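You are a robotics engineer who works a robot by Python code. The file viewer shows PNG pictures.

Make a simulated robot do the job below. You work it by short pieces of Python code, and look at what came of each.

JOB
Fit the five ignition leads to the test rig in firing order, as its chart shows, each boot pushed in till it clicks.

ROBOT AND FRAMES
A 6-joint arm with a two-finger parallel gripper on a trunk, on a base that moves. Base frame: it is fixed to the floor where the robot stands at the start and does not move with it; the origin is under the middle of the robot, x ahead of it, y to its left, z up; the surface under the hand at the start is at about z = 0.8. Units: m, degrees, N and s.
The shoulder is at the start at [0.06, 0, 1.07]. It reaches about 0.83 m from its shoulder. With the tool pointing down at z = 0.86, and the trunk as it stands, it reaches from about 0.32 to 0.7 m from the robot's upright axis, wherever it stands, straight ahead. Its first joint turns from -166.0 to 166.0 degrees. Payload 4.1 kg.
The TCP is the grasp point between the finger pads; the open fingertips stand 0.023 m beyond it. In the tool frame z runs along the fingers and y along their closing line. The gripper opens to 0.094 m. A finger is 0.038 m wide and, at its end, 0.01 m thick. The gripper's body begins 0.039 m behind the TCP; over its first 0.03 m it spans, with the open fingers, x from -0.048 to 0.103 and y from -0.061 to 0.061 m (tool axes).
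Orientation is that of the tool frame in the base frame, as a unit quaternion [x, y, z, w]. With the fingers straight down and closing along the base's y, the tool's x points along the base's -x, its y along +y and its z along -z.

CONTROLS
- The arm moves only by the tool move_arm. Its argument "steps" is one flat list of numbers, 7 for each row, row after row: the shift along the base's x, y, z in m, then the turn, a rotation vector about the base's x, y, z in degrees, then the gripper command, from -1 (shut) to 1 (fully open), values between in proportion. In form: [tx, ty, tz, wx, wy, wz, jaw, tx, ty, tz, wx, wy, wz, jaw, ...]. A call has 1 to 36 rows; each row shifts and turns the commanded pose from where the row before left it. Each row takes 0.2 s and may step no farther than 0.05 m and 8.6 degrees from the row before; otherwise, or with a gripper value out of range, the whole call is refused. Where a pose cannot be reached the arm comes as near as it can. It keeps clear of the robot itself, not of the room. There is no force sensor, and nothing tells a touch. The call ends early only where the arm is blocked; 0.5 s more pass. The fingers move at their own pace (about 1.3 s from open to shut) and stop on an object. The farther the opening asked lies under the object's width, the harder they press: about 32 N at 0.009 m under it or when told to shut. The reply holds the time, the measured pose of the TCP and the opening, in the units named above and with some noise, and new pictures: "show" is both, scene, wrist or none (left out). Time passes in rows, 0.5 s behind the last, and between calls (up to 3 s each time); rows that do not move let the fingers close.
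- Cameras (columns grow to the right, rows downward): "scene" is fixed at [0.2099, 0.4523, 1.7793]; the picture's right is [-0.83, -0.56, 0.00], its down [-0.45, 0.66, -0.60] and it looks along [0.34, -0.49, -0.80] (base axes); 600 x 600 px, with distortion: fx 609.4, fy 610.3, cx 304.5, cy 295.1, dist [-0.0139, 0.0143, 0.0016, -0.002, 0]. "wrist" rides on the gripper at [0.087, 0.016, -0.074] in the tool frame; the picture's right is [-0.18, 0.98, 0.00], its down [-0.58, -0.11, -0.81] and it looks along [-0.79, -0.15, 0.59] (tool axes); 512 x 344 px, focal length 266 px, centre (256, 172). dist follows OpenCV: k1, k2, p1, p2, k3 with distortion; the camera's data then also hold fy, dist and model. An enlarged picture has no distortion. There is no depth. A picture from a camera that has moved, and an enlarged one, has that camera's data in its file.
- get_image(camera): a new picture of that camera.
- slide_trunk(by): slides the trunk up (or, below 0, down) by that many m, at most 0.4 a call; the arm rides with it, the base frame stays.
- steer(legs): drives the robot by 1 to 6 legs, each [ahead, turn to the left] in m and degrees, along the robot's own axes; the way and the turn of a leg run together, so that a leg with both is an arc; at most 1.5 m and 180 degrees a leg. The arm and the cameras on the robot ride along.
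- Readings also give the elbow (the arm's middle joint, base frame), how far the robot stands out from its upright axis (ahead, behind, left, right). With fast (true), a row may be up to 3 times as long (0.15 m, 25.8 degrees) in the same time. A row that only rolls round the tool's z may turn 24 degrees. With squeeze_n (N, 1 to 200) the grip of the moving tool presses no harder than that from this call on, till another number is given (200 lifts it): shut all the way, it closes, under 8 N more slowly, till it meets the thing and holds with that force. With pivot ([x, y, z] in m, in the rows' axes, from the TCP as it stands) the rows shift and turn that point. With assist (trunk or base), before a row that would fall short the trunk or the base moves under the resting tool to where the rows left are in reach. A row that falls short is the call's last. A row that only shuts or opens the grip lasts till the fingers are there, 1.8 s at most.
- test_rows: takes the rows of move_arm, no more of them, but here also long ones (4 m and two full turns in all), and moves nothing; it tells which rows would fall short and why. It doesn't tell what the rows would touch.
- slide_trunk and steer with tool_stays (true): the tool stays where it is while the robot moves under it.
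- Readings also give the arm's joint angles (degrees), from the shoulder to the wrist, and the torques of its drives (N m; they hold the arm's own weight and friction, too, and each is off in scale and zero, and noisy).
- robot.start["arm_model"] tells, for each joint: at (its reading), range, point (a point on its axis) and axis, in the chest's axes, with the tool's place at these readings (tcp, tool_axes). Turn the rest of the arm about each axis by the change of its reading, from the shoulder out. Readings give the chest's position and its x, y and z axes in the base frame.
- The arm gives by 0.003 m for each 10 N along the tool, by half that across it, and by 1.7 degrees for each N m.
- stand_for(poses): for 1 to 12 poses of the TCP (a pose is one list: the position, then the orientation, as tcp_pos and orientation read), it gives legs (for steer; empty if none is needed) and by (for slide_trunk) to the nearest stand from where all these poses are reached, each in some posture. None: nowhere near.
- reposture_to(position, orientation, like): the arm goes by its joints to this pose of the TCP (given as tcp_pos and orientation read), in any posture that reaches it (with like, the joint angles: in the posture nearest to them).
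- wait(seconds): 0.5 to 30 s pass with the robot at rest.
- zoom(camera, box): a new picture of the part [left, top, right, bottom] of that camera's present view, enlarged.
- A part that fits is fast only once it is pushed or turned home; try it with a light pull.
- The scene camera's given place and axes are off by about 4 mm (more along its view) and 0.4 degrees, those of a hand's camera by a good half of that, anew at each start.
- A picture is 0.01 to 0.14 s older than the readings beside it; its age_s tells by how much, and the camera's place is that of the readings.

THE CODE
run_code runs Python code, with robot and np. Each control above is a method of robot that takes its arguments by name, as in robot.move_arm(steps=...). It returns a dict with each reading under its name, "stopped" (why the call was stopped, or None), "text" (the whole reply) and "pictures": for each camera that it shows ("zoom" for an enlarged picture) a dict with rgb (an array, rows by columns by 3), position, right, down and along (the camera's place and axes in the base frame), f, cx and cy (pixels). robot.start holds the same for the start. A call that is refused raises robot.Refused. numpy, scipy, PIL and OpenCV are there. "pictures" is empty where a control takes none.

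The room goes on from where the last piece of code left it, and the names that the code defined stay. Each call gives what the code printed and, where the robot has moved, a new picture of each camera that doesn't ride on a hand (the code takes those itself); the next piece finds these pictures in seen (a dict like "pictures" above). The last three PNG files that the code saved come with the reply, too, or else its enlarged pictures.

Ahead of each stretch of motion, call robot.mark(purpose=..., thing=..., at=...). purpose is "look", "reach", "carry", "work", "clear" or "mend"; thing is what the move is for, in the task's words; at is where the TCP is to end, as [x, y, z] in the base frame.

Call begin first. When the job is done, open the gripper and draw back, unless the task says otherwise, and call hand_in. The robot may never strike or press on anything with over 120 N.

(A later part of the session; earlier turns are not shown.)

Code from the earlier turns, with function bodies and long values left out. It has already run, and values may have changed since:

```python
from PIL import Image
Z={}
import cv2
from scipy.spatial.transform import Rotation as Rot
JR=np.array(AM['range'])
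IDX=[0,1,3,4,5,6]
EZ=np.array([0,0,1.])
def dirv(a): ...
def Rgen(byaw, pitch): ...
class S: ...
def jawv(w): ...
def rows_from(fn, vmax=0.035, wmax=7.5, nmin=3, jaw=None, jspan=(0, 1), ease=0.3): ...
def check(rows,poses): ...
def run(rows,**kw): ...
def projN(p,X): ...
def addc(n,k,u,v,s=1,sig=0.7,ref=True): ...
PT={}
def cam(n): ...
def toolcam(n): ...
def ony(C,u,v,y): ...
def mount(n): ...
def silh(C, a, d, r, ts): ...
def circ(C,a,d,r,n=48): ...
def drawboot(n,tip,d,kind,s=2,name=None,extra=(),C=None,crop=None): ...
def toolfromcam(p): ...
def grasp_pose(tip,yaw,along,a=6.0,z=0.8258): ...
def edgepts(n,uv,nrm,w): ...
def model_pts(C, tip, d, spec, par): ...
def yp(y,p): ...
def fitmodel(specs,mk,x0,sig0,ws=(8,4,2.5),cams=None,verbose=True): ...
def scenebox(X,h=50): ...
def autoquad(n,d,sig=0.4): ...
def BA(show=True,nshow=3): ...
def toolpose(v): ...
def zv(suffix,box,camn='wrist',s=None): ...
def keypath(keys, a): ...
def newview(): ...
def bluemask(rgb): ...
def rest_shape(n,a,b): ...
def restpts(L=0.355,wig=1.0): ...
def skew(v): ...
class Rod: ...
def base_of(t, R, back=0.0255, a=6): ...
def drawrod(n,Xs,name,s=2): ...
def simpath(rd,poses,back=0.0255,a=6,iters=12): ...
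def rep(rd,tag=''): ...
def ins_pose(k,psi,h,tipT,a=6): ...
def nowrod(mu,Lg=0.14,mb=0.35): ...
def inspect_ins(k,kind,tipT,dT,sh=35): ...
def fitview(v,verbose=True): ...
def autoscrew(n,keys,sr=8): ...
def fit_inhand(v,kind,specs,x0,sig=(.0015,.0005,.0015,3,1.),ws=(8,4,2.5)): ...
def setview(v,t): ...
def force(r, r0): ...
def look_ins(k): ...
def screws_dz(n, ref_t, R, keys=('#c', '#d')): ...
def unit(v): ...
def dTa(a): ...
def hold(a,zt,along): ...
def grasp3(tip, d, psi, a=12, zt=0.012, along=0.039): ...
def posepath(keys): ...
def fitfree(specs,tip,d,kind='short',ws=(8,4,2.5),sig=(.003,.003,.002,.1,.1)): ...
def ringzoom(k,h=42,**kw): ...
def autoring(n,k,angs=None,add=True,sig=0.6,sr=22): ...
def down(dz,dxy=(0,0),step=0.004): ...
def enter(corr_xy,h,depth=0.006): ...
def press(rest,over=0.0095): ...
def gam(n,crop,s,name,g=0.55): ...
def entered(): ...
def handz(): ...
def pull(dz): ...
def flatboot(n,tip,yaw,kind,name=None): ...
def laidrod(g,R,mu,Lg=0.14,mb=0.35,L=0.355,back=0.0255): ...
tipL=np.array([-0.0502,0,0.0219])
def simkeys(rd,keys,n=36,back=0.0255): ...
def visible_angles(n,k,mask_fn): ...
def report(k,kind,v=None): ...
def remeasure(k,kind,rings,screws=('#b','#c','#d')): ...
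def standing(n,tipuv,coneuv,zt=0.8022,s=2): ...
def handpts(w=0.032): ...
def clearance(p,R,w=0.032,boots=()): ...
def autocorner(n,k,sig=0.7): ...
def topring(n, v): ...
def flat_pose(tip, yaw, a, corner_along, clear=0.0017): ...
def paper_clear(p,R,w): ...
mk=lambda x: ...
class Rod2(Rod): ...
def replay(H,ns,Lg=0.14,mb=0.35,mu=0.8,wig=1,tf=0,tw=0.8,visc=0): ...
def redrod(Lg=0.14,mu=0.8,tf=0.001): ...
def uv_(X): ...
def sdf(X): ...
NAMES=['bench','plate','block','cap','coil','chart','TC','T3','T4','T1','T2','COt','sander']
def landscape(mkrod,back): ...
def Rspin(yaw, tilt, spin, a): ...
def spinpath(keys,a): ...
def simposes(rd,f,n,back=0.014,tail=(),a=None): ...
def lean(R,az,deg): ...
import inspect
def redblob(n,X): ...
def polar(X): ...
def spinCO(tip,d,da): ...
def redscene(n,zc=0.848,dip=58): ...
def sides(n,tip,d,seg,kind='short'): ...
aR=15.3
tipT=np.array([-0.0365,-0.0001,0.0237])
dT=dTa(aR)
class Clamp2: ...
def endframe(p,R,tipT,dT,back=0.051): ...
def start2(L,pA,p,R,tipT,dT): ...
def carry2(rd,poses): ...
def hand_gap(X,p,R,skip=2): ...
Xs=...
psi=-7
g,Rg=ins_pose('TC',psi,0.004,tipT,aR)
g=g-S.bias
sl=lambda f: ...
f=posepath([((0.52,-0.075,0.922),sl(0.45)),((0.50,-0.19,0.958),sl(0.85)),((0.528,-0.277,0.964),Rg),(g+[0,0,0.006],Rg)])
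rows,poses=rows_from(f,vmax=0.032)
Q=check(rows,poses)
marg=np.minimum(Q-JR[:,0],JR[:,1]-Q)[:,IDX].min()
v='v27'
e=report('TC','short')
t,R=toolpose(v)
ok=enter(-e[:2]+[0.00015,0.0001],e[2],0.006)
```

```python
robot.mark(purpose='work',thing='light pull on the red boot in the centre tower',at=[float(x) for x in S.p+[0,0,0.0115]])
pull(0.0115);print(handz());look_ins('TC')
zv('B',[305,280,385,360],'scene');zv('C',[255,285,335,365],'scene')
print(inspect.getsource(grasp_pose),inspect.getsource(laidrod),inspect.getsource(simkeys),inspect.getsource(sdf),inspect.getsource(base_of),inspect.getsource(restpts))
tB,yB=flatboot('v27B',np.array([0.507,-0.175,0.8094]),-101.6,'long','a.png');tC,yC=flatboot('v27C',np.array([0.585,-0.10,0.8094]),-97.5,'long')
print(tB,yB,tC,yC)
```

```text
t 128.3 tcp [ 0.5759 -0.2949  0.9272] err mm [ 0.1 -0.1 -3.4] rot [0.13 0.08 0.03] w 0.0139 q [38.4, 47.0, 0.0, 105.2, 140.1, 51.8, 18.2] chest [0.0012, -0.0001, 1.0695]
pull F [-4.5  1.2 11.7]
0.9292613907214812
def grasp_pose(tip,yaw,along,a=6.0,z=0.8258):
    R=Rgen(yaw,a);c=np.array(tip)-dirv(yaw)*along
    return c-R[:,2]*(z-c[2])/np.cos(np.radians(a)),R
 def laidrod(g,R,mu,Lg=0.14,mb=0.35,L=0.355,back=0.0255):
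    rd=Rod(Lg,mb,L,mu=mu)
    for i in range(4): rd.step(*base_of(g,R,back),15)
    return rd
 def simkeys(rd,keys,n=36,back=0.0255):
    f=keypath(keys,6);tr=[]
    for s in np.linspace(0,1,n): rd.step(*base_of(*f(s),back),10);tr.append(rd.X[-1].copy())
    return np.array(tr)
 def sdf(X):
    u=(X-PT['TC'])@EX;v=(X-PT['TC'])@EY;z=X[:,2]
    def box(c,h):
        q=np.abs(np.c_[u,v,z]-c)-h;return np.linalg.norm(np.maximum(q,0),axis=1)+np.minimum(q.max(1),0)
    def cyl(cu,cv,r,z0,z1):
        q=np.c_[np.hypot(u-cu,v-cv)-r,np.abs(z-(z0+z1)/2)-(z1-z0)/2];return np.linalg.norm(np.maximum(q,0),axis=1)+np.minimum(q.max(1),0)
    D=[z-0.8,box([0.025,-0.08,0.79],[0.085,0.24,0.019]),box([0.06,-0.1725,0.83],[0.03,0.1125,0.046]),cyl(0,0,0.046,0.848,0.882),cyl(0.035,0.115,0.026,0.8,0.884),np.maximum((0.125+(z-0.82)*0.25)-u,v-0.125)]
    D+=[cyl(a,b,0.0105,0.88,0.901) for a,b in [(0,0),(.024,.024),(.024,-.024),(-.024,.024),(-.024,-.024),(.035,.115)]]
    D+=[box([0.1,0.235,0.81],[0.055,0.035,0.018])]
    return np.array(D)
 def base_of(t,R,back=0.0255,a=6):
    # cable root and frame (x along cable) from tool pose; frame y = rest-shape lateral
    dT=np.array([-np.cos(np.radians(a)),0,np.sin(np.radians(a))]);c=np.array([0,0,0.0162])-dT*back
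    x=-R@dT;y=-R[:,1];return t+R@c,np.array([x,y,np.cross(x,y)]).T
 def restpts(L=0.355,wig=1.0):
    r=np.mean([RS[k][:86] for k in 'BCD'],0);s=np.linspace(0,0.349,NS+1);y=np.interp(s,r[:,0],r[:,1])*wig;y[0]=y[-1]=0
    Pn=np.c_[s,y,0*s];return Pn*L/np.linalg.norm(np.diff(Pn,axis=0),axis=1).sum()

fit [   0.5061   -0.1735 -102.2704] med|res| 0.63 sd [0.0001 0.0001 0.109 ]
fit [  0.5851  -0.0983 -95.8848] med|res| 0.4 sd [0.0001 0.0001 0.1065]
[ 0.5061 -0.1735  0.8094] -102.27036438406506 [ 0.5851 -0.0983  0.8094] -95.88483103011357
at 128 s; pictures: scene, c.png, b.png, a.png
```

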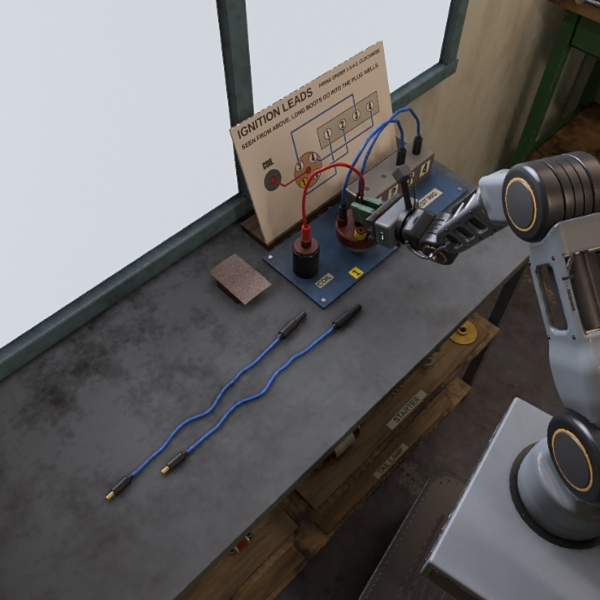

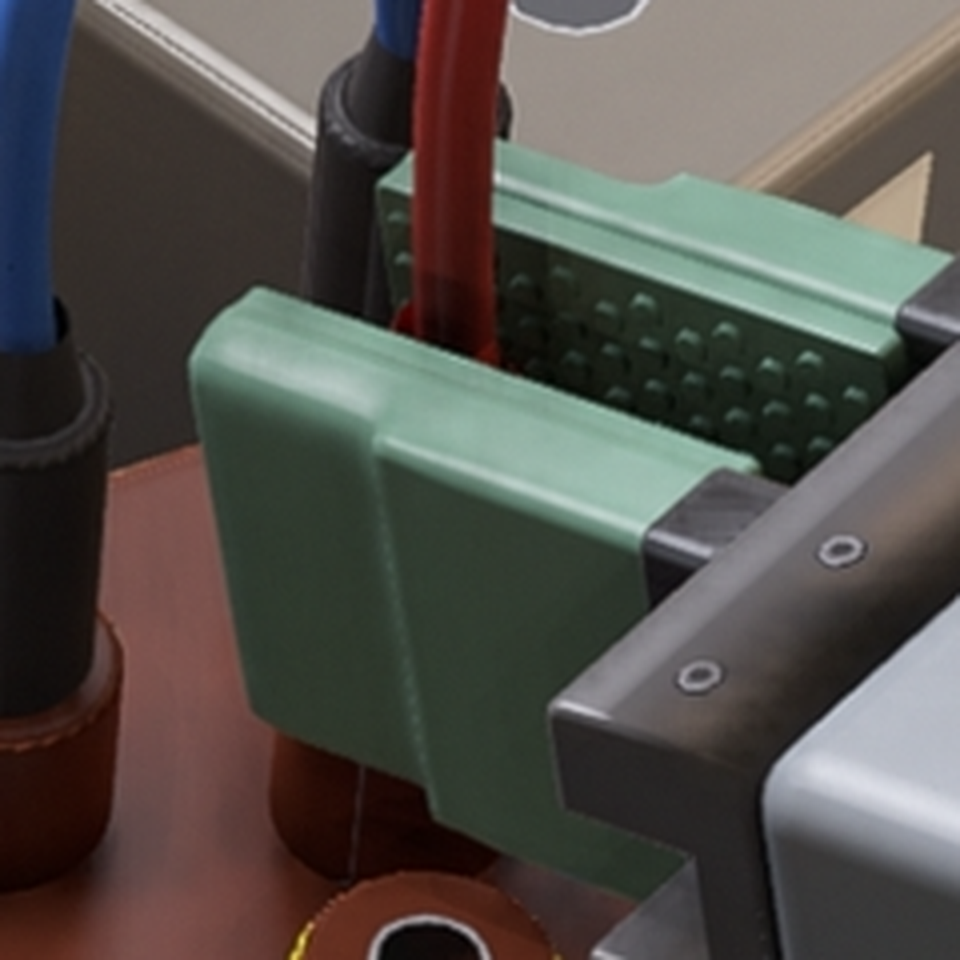

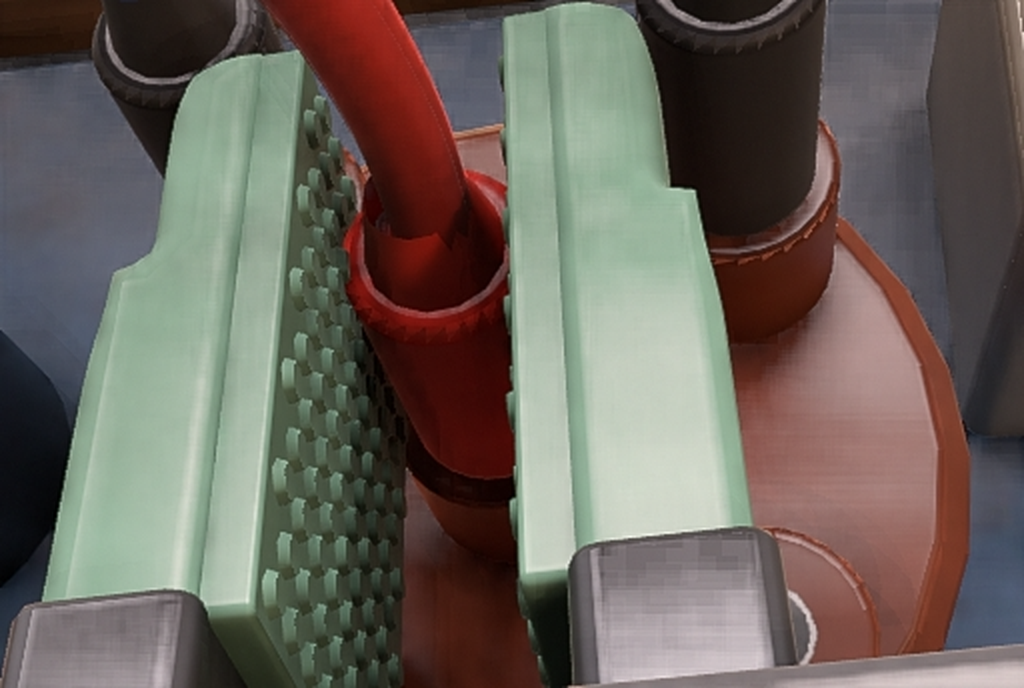

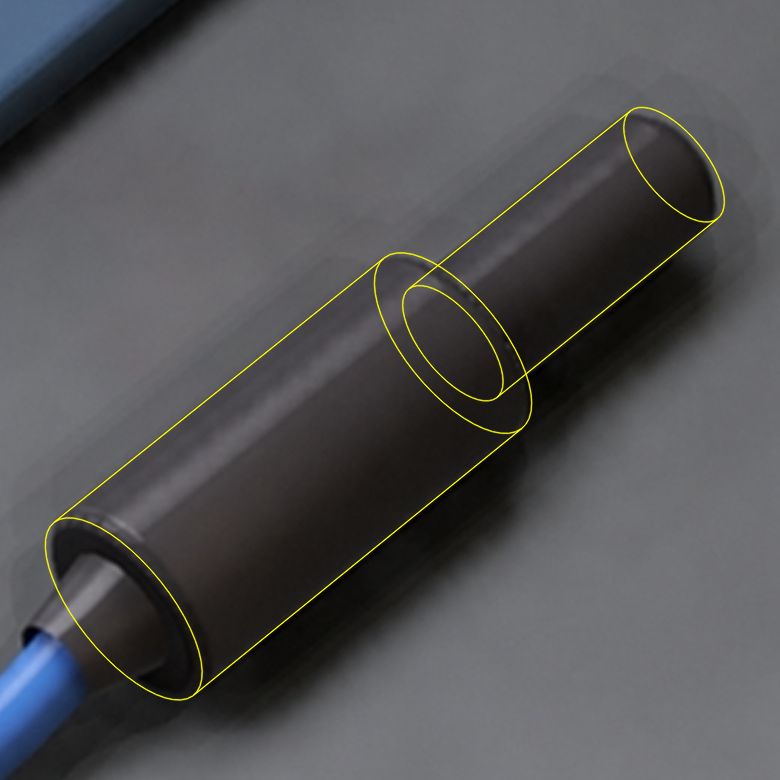

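```python
for p,R,r in S.log:
    z=R[:,2];print(r['time_s'],p.round(4),'zaz',np.degrees(np.arctan2(z[1],z[0])).round(),'dip',np.degrees(np.arcsin(-z[2])).round(),'roll',np.degrees(np.arcsin(R[2,1])).round(),r['grip_width'])
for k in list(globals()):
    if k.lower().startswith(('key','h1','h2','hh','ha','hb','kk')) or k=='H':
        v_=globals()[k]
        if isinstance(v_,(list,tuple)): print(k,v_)
print([k for k in Z if k[0]=='v'])
```

```text
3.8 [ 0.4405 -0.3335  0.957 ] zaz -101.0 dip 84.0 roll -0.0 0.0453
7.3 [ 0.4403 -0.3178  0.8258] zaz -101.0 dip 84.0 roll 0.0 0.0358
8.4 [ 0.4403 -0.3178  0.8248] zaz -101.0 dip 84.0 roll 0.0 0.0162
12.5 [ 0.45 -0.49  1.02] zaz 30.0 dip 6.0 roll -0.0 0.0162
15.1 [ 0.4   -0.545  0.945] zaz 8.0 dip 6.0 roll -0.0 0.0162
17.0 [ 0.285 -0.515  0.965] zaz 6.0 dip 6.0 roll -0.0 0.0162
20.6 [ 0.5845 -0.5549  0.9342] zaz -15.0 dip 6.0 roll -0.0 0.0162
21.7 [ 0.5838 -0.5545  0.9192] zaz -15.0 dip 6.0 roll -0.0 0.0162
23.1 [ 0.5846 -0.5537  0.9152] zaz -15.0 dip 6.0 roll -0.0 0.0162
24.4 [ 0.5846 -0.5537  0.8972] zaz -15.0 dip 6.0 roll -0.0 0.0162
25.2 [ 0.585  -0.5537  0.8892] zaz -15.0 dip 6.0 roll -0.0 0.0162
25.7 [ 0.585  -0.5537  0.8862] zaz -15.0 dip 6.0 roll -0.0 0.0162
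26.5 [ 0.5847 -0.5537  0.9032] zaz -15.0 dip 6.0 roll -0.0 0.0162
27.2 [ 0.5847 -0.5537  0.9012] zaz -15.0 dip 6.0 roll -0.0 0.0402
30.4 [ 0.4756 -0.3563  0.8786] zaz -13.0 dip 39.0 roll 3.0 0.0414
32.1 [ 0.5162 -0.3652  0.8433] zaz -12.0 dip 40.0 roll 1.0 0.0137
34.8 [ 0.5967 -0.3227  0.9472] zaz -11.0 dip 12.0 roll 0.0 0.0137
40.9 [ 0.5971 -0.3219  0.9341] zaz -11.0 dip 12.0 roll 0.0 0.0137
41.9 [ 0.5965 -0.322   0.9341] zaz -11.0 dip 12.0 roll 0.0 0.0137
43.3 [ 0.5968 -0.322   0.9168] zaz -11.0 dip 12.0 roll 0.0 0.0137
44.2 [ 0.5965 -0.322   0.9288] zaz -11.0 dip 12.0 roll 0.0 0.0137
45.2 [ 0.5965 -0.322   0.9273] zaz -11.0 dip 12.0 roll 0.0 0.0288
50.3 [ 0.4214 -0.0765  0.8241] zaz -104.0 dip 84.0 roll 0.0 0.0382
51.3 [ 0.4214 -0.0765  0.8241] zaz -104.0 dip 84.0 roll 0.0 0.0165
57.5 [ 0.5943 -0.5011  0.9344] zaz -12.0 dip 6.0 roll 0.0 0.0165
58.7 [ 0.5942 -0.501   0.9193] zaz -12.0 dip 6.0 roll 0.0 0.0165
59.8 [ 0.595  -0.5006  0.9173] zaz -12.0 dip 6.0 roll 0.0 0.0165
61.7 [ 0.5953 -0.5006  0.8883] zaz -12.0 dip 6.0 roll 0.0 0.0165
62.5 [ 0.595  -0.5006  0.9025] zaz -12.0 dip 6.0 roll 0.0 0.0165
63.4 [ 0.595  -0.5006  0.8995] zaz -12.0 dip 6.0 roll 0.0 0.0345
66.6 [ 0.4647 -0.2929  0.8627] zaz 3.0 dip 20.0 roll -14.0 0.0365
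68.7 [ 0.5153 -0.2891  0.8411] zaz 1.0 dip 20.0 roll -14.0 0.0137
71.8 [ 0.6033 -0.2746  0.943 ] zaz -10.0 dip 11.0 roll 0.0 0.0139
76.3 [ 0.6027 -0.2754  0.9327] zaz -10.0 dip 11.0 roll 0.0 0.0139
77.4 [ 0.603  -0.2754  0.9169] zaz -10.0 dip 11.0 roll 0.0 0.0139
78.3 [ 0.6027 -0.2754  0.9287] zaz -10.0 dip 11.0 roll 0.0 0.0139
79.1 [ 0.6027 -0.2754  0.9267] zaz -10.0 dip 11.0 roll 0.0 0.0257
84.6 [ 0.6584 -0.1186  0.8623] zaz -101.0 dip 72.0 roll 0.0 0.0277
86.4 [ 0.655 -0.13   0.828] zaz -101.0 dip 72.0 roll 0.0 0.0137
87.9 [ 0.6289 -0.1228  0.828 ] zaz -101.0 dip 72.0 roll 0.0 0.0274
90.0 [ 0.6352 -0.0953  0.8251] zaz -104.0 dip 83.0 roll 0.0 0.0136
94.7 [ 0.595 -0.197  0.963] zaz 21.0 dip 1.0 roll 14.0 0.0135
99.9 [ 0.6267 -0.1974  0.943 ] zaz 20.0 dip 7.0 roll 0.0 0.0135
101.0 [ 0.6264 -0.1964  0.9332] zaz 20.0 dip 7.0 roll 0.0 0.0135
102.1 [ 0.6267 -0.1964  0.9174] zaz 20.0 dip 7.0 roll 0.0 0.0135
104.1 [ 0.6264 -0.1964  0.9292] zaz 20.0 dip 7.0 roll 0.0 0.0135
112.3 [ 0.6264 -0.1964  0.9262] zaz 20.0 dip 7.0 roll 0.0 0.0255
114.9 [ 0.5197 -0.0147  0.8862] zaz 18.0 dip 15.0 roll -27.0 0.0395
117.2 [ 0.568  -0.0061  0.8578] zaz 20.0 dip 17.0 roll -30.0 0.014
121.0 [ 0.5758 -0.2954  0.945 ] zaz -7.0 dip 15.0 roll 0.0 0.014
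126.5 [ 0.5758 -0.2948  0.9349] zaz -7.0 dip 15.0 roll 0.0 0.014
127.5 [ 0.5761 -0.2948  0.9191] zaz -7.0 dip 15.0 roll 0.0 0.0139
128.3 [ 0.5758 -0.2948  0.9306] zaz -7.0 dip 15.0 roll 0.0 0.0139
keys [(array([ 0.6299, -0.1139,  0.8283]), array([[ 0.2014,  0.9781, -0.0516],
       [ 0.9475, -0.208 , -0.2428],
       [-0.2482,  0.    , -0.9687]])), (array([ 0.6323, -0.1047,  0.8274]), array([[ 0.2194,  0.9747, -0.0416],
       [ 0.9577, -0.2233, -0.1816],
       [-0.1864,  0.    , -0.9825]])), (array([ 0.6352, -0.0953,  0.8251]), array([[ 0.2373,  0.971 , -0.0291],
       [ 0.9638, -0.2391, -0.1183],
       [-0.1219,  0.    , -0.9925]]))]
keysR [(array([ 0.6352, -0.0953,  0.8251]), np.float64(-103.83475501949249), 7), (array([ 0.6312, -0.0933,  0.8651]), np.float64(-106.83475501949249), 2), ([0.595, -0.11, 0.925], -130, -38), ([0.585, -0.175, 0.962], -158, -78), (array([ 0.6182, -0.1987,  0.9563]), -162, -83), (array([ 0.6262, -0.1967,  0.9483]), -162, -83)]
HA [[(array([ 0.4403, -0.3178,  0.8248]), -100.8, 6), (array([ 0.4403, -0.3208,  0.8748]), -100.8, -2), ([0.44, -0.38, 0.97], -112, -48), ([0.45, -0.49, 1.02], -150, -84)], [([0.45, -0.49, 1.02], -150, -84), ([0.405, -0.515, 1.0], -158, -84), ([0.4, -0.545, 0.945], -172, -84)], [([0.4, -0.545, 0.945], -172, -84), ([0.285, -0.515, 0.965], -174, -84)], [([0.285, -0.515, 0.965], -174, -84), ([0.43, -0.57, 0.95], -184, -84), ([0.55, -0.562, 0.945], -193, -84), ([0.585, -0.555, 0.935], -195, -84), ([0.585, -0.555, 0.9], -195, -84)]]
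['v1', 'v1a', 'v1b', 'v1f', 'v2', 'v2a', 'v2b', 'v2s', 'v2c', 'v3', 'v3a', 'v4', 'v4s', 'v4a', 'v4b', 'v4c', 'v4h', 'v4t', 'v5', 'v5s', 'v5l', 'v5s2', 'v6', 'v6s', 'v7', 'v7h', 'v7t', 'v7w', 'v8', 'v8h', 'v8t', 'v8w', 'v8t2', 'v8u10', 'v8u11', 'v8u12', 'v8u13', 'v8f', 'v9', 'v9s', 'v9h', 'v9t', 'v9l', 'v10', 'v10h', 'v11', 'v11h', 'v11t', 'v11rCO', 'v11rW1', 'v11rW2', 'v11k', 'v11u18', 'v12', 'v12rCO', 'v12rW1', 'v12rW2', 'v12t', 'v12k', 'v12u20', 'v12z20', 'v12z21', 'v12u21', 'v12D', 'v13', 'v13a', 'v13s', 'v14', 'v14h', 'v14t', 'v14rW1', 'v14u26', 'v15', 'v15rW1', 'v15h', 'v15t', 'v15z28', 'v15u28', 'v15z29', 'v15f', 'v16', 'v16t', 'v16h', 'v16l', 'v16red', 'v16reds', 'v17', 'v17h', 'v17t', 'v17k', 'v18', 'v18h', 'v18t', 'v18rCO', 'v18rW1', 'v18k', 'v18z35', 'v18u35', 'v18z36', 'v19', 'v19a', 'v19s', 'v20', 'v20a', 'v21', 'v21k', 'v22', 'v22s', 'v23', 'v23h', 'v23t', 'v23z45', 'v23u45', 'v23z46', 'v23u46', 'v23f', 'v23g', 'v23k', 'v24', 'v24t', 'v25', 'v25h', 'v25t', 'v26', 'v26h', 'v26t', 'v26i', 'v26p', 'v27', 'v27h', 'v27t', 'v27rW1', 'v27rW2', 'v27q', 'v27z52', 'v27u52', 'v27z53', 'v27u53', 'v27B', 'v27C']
at 128 s; pictures: none, as the robot has not moved
```

```python
S.bias=np.array([0.0008,-0.0006,0.0014])
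gB,RB=grasp_pose(tB,yB,0.050,z=0.8255);gB=gB-S.bias
p0=S.p+[0,0,-0.0025];z_=S.R[:,2].copy();y0,pt0=-187,aR-90
print(np.degrees(Rot.from_matrix(Rgen(y0,pt0)@S.R.T).magnitude()))
keys=[(p0,y0,pt0),(p0-z_*0.03,y0,pt0),(p0-z_*0.062+[0,0.008,0.003],y0+3,pt0+4),([0.497,-0.20,0.945],-145,-38),(gB+[0,0.004,0.055],yB-4,2),(gB+[0,0.002,0.02],yB,6),(gB,yB,6)]
p_,j_=S.p.copy(),S.jaw;S.p=p0;S.jaw=jawv(0.023)
rows,poses=rows_from(keypath(keys,6),jaw=jawv(0.038),jspan=(0.3,0.7));S.p,S.jaw=p_,j_
Q=check(rows,poses);cl=[min(v[1] for v in clearance(p+S.bias,R,0.023 if i<5 else 0.038,('T3','T4','CO')).values()) for i,(p,R) in enumerate(poses)];print(cl)
print([min(hand_gap(Xs[-1],p+S.bias,R).values()) for p,R in poses])
marg=np.minimum(Q-JR[:,0],JR[:,1]-Q)[:,IDX].min()
if marg>4 and min(cl[:-1])>0.3:
    robot.mark(purpose='clear',thing='red ignition lead boot in the centre tower',at=[float(x) for x in p0-z_*0.06])
    run([[0,0,-0.0025,0,0,0,jawv(0.023)],[0,0,0,0,0,0,jawv(0.023)]])
    robot.mark(purpose='reach',thing='long boot of the ignition lead for cylinder 1',at=[float(x) for x in gB])
    r=run(rows);v=newview();zv('a',[170,60,360,260]);drawboot(v+'a',tB,dirv(yB),'long',2,'a.png');zv('s',[290,95,450,255],'scene',2)
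```

```text
3.138563763019403e-14
rows 21 end q [ 13.  46.   0.  99. -11.  35.  98.] margins [121.  72.  29.  24.  61.  74.] maxstep 11.0 ikerr 0.0
[5.6, 10.0, 21.6, 38.1, 45.0, 46.2, 47.3, 50.4, 55.2, 61.5, 68.4, 75.4, 80.7, 85.5, 88.9, 78.7, 65.7, 47.3, 22.6, 6.4, 0.6]
[21, 21, 32, 45, 53, 62, 73, 69, 68, 72, 78, 80, 85, 89, 87, 87, 91, 91, 88, 88, 88]
t 129.5 tcp [ 0.5764 -0.295   0.9289] err mm [ 0.6 -0.2  0.8] rot [-0.13 -0.07 -0.02] w 0.0229 q [38.4, 47.0, 0.0, 105.1, 140.3, 51.9, 17.8] chest [0.0007, 0.0001, 1.0698]
t 134.0 tcp [ 0.5164 -0.1237  0.8259] err mm [ 0.1 -1.3  1.8] rot [ 0.04 -0.08  0.01] w 0.0378 q [12.9, 46.6, 0.0, 98.9, -10.3, 34.8, 97.9] chest [-0.0007, 0.0008, 1.07]
v28 tool [ 0.5166 -0.1233  0.8257] cam-cmd [-0.3 -0.9  1.8] [ 0.09 -0.   -0.12]
at 134 s; pictures: scene, a.png, v28s.png
```

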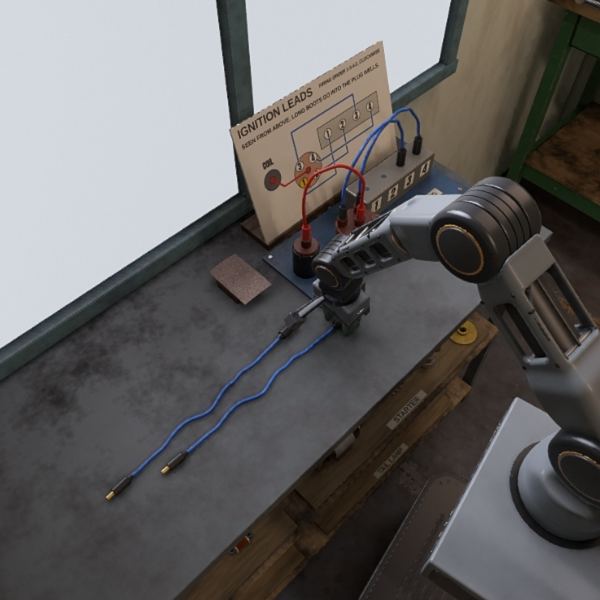

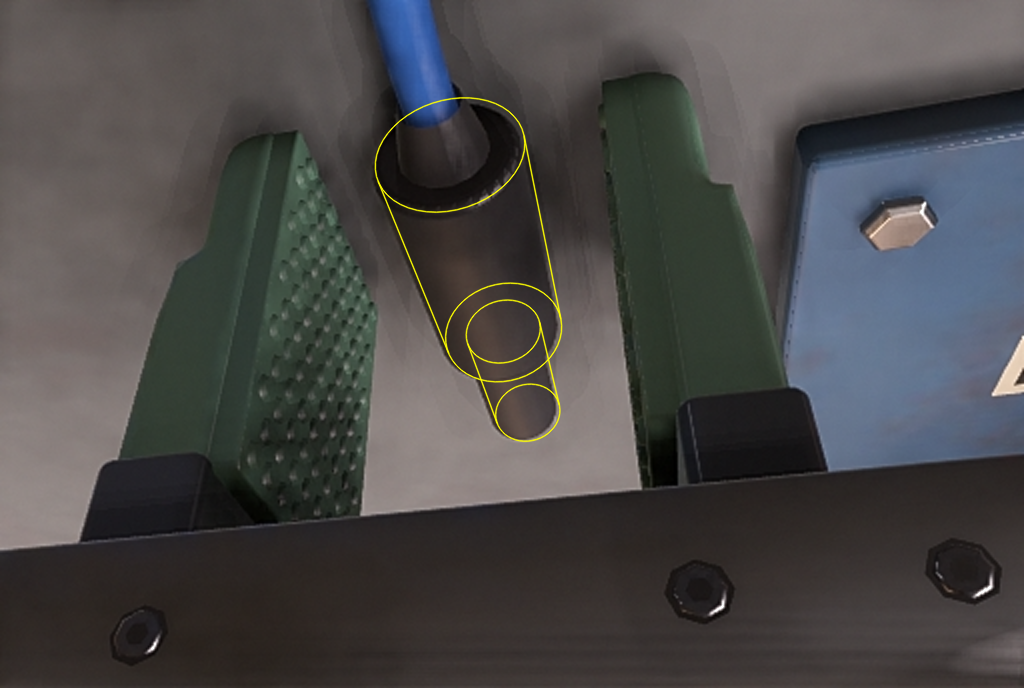

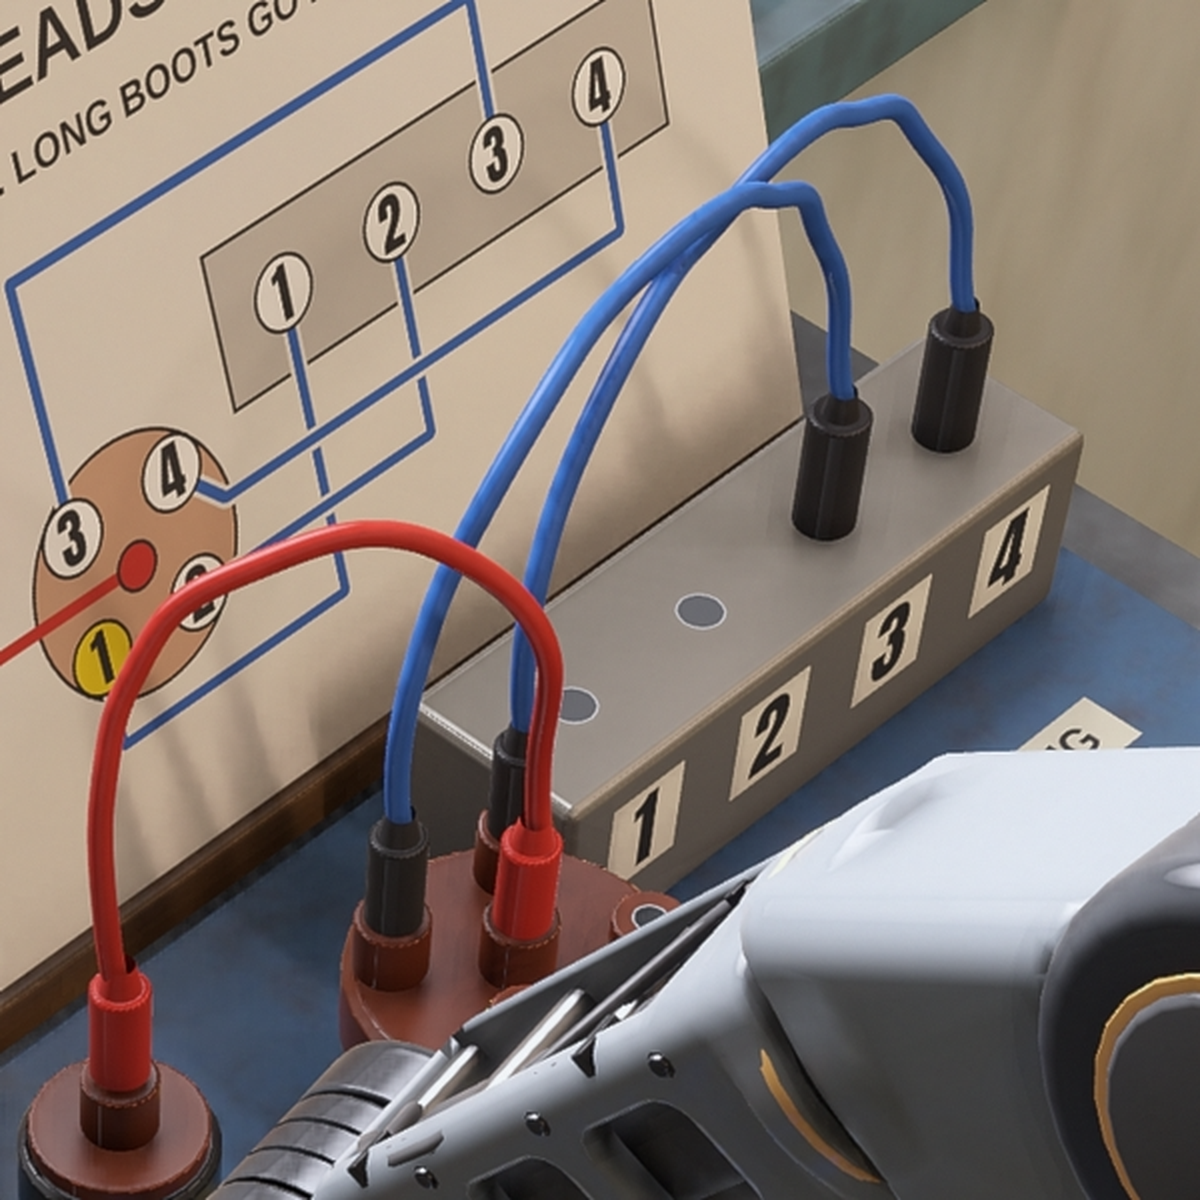

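```python
r=run([[0,0,0,0,0,0,-1]]);v=newview();zv('a',[190,85,340,205]);t,R=toolpose(v)
tipT=tipL.copy();dT=dTa(6);drawboot(v+'a',t+R@tipT,R@dT,'long',2,'a.png')
def arch(a,b,L=0.355,tw=0):
    pA=PT[a]+EZ*(0.047 if a[0]=='W' else 0.037);pB=PT[b]+EZ*0.037;h=unit((pB-pA)*[1,1,0]);y=np.cross(EZ,h)
    RA=np.array([EZ,y,np.cross(EZ,y)]).T;RB=np.array([-EZ,y,np.cross(-EZ,y)]).T;rd=Clamp2(L);rd.th[:,1]=np.pi/(rd.n+1)
    for f_ in np.linspace(0,1,6): rd.solve(pA,RA,pB,Rot.from_euler('z',tw*f_,degrees=True).as_matrix()@RB,it=200)
    return rd.X
A4=arch('W4','T4',tw=90);A3=arch('W3','T3',tw=90);AR=Xs[-1];A1=arch('W1','T1')
im=cv2.resize(Z['v28s']['rgb'],None,fx=2,fy=2)
for A in (A4,A3,AR): cv2.polylines(im,[(projN(cam('v28s'),A)*2).astype(np.int32)],False,(255,255,0),1,cv2.LINE_AA)
Image.fromarray(im).save('b.png');print(A4[::2].round(3));print(A3[::2].round(3));print(A1[::2].round(3))
```

```text
t 135.0 tcp [ 0.5162 -0.1236  0.8259] err mm [-0.1 -1.2  1.8] rot [ 0.29 -0.03 -0.09] w 0.0163 q [12.9, 46.6, 0.0, 98.9, -10.1, 34.8, 97.7] chest [-0.0008, 0.0008, 1.0699]
v29 tool [ 0.5165 -0.1234  0.8257] cam-cmd [-0.2 -1.5  1.7] [ 0.18 -0.11 -0.12]
[[ 0.601 -0.559  0.923]
 [ 0.601 -0.554  0.958]
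 [ 0.602 -0.538  0.989]
 [ 0.603 -0.513  1.014]
 [ 0.605 -0.482  1.031]
 [ 0.606 -0.447  1.039]
 [ 0.607 -0.412  1.037]
 [ 0.608 -0.379  1.025]
 [ 0.609 -0.351  1.003]
 [ 0.609 -0.332  0.973]
 [ 0.609 -0.326  0.938]]
[[ 0.611 -0.505  0.923]
 [ 0.612 -0.5    0.958]
 [ 0.612 -0.485  0.99 ]
 [ 0.613 -0.462  1.016]
 [ 0.615 -0.431  1.034]
 [ 0.616 -0.397  1.042]
 [ 0.617 -0.361  1.04 ]
 [ 0.618 -0.329  1.027]
 [ 0.618 -0.302  1.003]
 [ 0.618 -0.284  0.973]
 [ 0.618 -0.278  0.938]]
[[ 0.632 -0.397  0.923]
 [ 0.633 -0.399  0.958]
 [ 0.632 -0.398  0.994]
 [ 0.628 -0.39   1.028]
 [ 0.619 -0.37   1.056]
 [ 0.605 -0.341  1.07 ]
 [ 0.59  -0.31   1.064]
 [ 0.579 -0.286  1.041]
 [ 0.573 -0.273  1.008]
 [ 0.571 -0.269  0.973]
 [ 0.571 -0.269  0.938]]
at 135 s; pictures: scene, a.png, b.png
```

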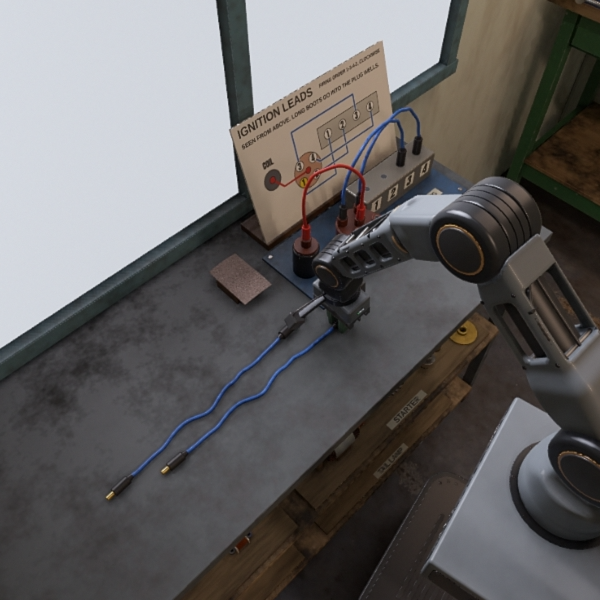

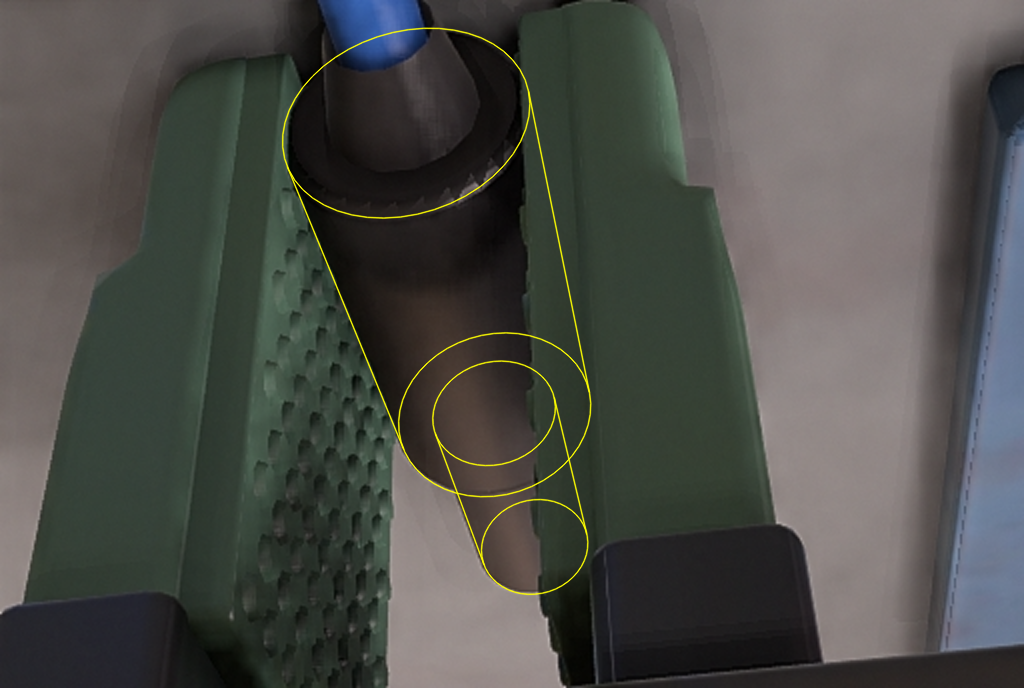

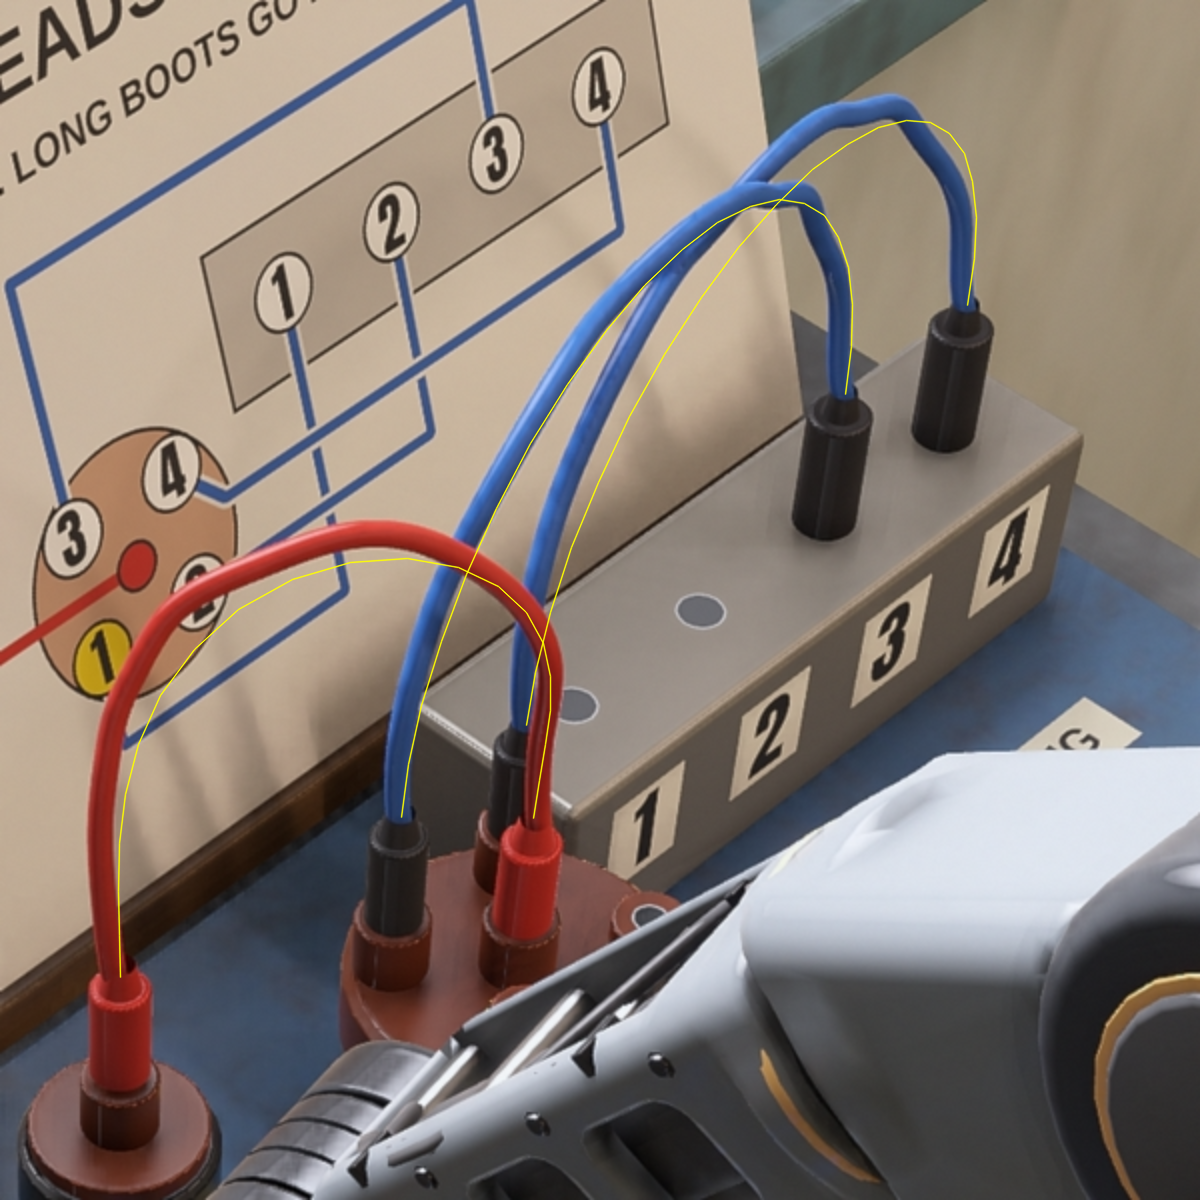

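```python
def dense(A,k=4): return np.vstack([A[:-1]+(A[1:]-A[:-1])*f for f in np.arange(k)/k])
def gap(X,A): return round(float(np.linalg.norm(dense(X)[:,None]-dense(A)[None],axis=2).min()-0.007)*1000)
psi=6
gW,RW=ins_pose('W1',psi,0.0035,tipT,6);gW=gW-S.bias;print(gW,clearance(gW+S.bias-EZ*0.032,RW,0.034,('T3','T4','TC')))
def keysW(xf,yf,gW,psi,y0):
    g0=S.p.copy()
    return [(g0,y0,6),(g0+[-0.003,-0.006,0.035],y0,0),([0.5*(g0[0]+xf)-0.015,g0[1]-0.08,0.91],y0-22,-45),([xf,0.5*(g0[1]+yf)-0.05,0.94],-158,-80),([xf+0.06,yf,0.944],psi-178,-84),(gW+[-0.035,-0.005,0.008],psi-180,-84),(gW+[0,0,0.006],psi-180,-84)]
for xf,yf in [(0.45,-0.41),(0.41,-0.40),(0.37,-0.39)]:
    keys=keysW(xf,yf,gW,psi,yB);rows,poses=rows_from(keypath(keys,6));check(rows,poses)
    for Lg,mu in [(0.14,0.8),(0.155,0.5)]:
        rd=Rod2(Lg,0.35,0.355,1,0.8,mu);rd.tf=0.001
        for i in range(3): rd.step(*base_of(S.p,S.R),10)
        f=keypath(keys,6);tr=[];hg=[]
        for s_ in np.linspace(0,1,36):
            p,R=f(s_);rd.step(*base_of(p,R),8);tr.append(rd.X[-1].copy());hg.append(min(hand_gap(rd.X[::-1],p,R).values()))
        rep(rd,f'{xf} {Lg} hover');print('   gaps',gap(rd.X,A4),gap(rd.X,A3),gap(rd.X,AR),'hand',min(hg),'min x',np.array(tr)[:,0].min().round(3),'max z',np.array(tr)[:,2].max().round(3))
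        for dz in np.linspace(0,0.038,5): rd.step(*base_of(p-EZ*dz,R),8)
        rep(rd,'   seated');print('   gaps',gap(rd.X,A4),gap(rd.X,A3),gap(rd.X,AR))
```

```text
[ 0.6148 -0.3985  0.9301] {'fingers': ('block', 2.2), 'body': ('block', 10.9), 'cam': ('bootT4', 93.6), 'wrist': ('cap', 46.6)}
rows 24 end q [ 48.  65.   0.  69. 113.  61.  41.] margins [104.  53.  41.  51.  38.  76.] maxstep 10.0 ikerr 0.0
0.45 0.14 hover tip [ 0.5967 -0.1319  0.8089] cone [ 0.6019 -0.1576  0.8491] az 101.0 dip 57.0 top 1.02 r to cap 0.14 contacts [17 18]
   gaps 13 0 27 hand 46 min x 0.588 max z 0.813
   seated tip [ 0.5983 -0.1223  0.8036] cone [ 0.6035 -0.1498  0.8426] az 101.0 dip 54.0 top 0.993 r to cap 0.148 contacts [18]
   gaps 11 -3 29
0.45 0.155 hover tip [ 0.7507 -0.1732  0.8039] cone [ 0.7422 -0.1924  0.8471] az 66.0 dip 64.0 top 1.021 r to cap 0.185 contacts [16 18]
   gaps 31 36 83 hand 48 min x 0.596 max z 0.833
   seated tip [ 0.7668 -0.1523  0.8038] cone [ 0.7539 -0.1767  0.843 ] az 62.0 dip 55.0 top 0.991 r to cap 0.204 contacts [18]
   gaps 41 53 84
rows 25 end q [ 48.  65.   0.  69. 113.  61.  41.] margins [100.  53.  36.  51.  36.  76.] maxstep 10.0 ikerr 0.0
0.41 0.14 hover tip [ 0.5651 -0.1259  0.8094] cone [ 0.5734 -0.154   0.8474] az 106.0 dip 52.0 top 1.017 r to cap 0.144 contacts [17 18]
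   gaps 7 -2 14 hand 45 min x 0.563 max z 0.813
   seated tip [ 0.5667 -0.1162  0.804 ] cone [ 0.5746 -0.1459  0.8408] az 105.0 dip 50.0 top 0.989 r to cap 0.152 contacts [17 18]
   gaps 3 3 15
0.41 0.155 hover tip [ 0.7424 -0.1819  0.8039] cone [ 0.7365 -0.1984  0.8485] az 70.0 dip 69.0 top 1.024 r to cap 0.177 contacts [16 18]
   gaps 31 35 82 hand 49 min x 0.593 max z 0.813
   seated tip [ 0.7629 -0.1526  0.8038] cone [ 0.7505 -0.1765  0.8435] az 63.0 dip 56.0 top 0.992 r to cap 0.201 contacts [18]
   gaps 41 52 82
rows 26 end q [ 48.  65.   0.  69. 113.  61.  41.] margins [95. 53. 31. 51. 34. 76.] maxstep 11.0 ikerr 0.0
0.37 0.14 hover tip [ 0.5388 -0.1355  0.8039] cone [ 0.5501 -0.1624  0.842 ] az 113.0 dip 52.0 top 1.015 r to cap 0.141 contacts [18]
   gaps 3 6 4 hand 44 min x 0.537 max z 0.809
   seated tip [ 0.5388 -0.1354  0.8036] cone [ 0.5488 -0.1616  0.8425] az 111.0 dip 54.0 top 0.993 r to cap 0.142 contacts [18]
   gaps -4 15 1
0.37 0.155 hover tip [ 0.7521 -0.1733  0.8039] cone [ 0.7434 -0.1927  0.847 ] az 66.0 dip 64.0 top 1.02 r to cap 0.186 contacts [16 18]
   gaps 31 36 83 hand 48 min x 0.585 max z 0.813
   seated tip [ 0.7681 -0.1528  0.8038] cone [ 0.755  -0.1772  0.843 ] az 62.0 dip 55.0 top 0.991 r to cap 0.204 contacts [18]
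   gaps 41 54 85
at 135 s; pictures: none, as the robot has not moved
```

```python
sdf0=sdf;NAMES0=list(NAMES)
POSTS=[('TC',0.010,1.04),('T4',0.009,1.0),('T3',0.009,1.0),('CO',0.009,1.03)]
def sdfP(X):
    D=[np.hypot(np.hypot(*(X[:,:2]-PT[k][:2]).T),np.maximum(X[:,2]-z1,0))-r_ for k,r_,z1 in POSTS];return np.vstack([sdf0(X),D])
def simW(keys,params=((0.14,0.8),(0.15,0.6),(0.13,0.6)),n=44,show=False):
    global sdf
    sdf=sdfP;out=[]
    try:
        for Lg,mu in params:
            rd=Rod2(Lg,0.35,0.355,1,0.8,mu);rd.tf=0.001;k=keys[0]
            for i in range(3): rd.step(*base_of(np.array(k[0]),Rgen(k[1],k[2])),10)
            f=keypath(keys,6);tr=[];hg=[]
            for s_ in np.linspace(0,1,n):
                p,R=f(s_);rd.step(*base_of(p,R),8);tr.append(rd.X[-1].copy());hg.append(min(hand_gap(rd.X[::-1],p,R).values()))
            tr=np.array(tr);rep(rd,f'  {Lg} hover');print('     hand',min(hg),'min x',tr[:,0].min().round(3),'min y',tr[:,1].min().round(3),'max z',tr[:,2].max().round(3))
            if show: print(tr[::4].round(3).tolist())
            for dz in np.linspace(0,0.038,5): rd.step(*base_of(p-EZ*dz,R),8)
            rep(rd,'     seated');out.append(rd)
    finally: sdf=sdf0
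    return out
def keysW2(pts,gW,psi,y0):
    g0=S.p.copy()
    return [(g0,y0,6),(g0+[-0.004,-0.008,0.03],y0,1)]+pts+[(gW+[-0.035,-0.008,0.008],psi-180,-84),(gW+[0,0,0.006],psi-180,-84)]
cands={'a':[([0.445,-0.22,0.89],-120,-30),([0.385,-0.36,0.925],-150,-68),([0.40,-0.455,0.94],-170,-84),([0.49,-0.455,0.943],-174,-84)],
       'b':[([0.43,-0.21,0.88],-125,-25),([0.345,-0.33,0.92],-152,-65),([0.36,-0.44,0.94],-170,-84),([0.47,-0.45,0.943],-174,-84)]}
for k,pts in cands.items():
    keys=keysW2(pts,gW,psi,yB);rows,poses=rows_from(keypath(keys,6));print(k);check(rows,poses);simW(keys,show=True)
```

```text
a
rows 26 end q [ 48.  65.   0.  69. 113.  61.  41.] margins [92. 53. 42. 51. 34. 75.] maxstep 11.0 ikerr 0.0
  0.14 hover tip [ 0.5369 -0.2023  0.8035] cone [ 0.5484 -0.2076  0.8498] az 155.0 dip 75.0 top 1.029 r to cap 0.099 contacts [ 7 18]
     hand 45 min x 0.537 min y -0.203 max z 0.809
[[0.606, 0.29, 0.809], [0.6, 0.26, 0.808], [0.589, 0.209, 0.807], [0.579, 0.148, 0.806], [0.569, 0.079, 0.805], [0.56, 0.002, 0.804], [0.554, -0.081, 0.804], [0.547, -0.166, 0.807], [0.537, -0.203, 0.804], [0.537, -0.203, 0.804], [0.537, -0.203, 0.804]]
     seated tip [ 0.5367 -0.2018  0.8034] cone [ 0.5497 -0.2052  0.8495] az 165.0 dip 74.0 top 1.007 r to cap 0.101 contacts [ 6 18]
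  0.15 hover tip [ 0.6063 -0.1567  0.8124] cone [ 0.6117 -0.1745  0.8566] az 107.0 dip 67.0 top 1.029 r to cap 0.125 contacts [ 8 18]
     hand 47 min x 0.577 min y -0.227 max z 0.813
[[0.606, 0.29, 0.809], [0.6, 0.261, 0.808], [0.591, 0.208, 0.807], [0.583, 0.145, 0.805], [0.578, 0.072, 0.804], [0.577, -0.013, 0.804], [0.581, -0.107, 0.804], [0.58, -0.208, 0.813], [0.577, -0.227, 0.813], [0.583, -0.209, 0.813], [0.601, -0.167, 0.813]]
     seated tip [ 0.6097 -0.125   0.8048] cone [ 0.6143 -0.1504  0.8452] az 100.0 dip 57.0 top 0.995 r to cap 0.149 contacts [17]
  0.13 hover tip [ 0.5277 -0.1886  0.8035] cone [ 0.5444 -0.1982  0.8475] az 150.0 dip 66.0 top 1.025 r to cap 0.109 contacts [18]
     hand 45 min x 0.528 min y -0.189 max z 0.817
[[0.606, 0.29, 0.809], [0.6, 0.26, 0.809], [0.59, 0.208, 0.808], [0.579, 0.148, 0.807], [0.569, 0.081, 0.805], [0.559, 0.006, 0.804], [0.551, -0.072, 0.804], [0.533, -0.158, 0.804], [0.528, -0.189, 0.804], [0.528, -0.189, 0.804], [0.528, -0.189, 0.803]]
     seated tip [ 0.5274 -0.1881  0.8034] cone [ 0.5445 -0.1958  0.8476] az 156.0 dip 67.0 top 1.003 r to cap 0.111 contacts [ 5  6 18]
b
rows 27 end q [ 48.  65.   0.  69. 113.  61.  41.] margins [89. 53. 33. 51. 33. 75.] maxstep 10.0 ikerr 0.0
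  0.14 hover tip [ 0.5185 -0.2024  0.8036] cone [ 0.5345 -0.2082  0.8485] az 160.0 dip 69.0 top 1.026 r to cap 0.105 contacts [ 7 18]
     hand 47 min x 0.518 min y -0.203 max z 0.809
[[0.606, 0.29, 0.809], [0.6, 0.259, 0.808], [0.589, 0.206, 0.808], [0.578, 0.145, 0.806], [0.565, 0.077, 0.805], [0.549, -0.0, 0.804], [0.534, -0.092, 0.804], [0.52, -0.196, 0.804], [0.518, -0.203, 0.804], [0.519, -0.203, 0.804], [0.519, -0.203, 0.804]]
     seated tip [ 0.5184 -0.202   0.8034] cone [ 0.5357 -0.2059  0.848 ] az 167.0 dip 68.0 top 1.004 r to cap 0.106 contacts [ 5  6 18]
  0.15 hover tip [ 0.5433 -0.167   0.8038] cone [ 0.5533 -0.1839  0.8476] az 121.0 dip 66.0 top 1.023 r to cap 0.119 contacts [ 7 18]
     hand 47 min x 0.531 min y -0.225 max z 0.809
[[0.606, 0.29, 0.809], [0.6, 0.259, 0.808], [0.591, 0.205, 0.807], [0.583, 0.142, 0.806], [0.575, 0.068, 0.804], [0.565, -0.017, 0.804], [0.556, -0.115, 0.804], [0.531, -0.213, 0.804], [0.536, -0.225, 0.804], [0.538, -0.206, 0.804], [0.543, -0.173, 0.804]]
     seated tip [ 0.5472 -0.1484  0.8054] cone [ 0.5595 -0.1703  0.8463] az 119.0 dip 58.0 top 0.999 r to cap 0.131 contacts [ 5 17]
  0.13 hover tip [ 0.5098 -0.1864  0.8035] cone [ 0.5294 -0.1977  0.8458] az 150.0 dip 62.0 top 1.022 r to cap 0.117 contacts [ 7 18]
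     hand 45 min x 0.51 min y -0.187 max z 0.809
[[0.606, 0.29, 0.809], [0.6, 0.259, 0.809], [0.59, 0.205, 0.808], [0.578, 0.145, 0.807], [0.565, 0.079, 0.806], [0.548, 0.004, 0.804], [0.53, -0.081, 0.804], [0.511, -0.18, 0.804], [0.51, -0.187, 0.804], [0.51, -0.187, 0.804], [0.51, -0.187, 0.803]]
     seated tip [ 0.5095 -0.1856  0.8035] cone [ 0.5311 -0.197   0.8448] az 152.0 dip 59.0 top 1.001 r to cap 0.116 contacts [ 5  6 18]
at 135 s; pictures: none, as the robot has not moved
```

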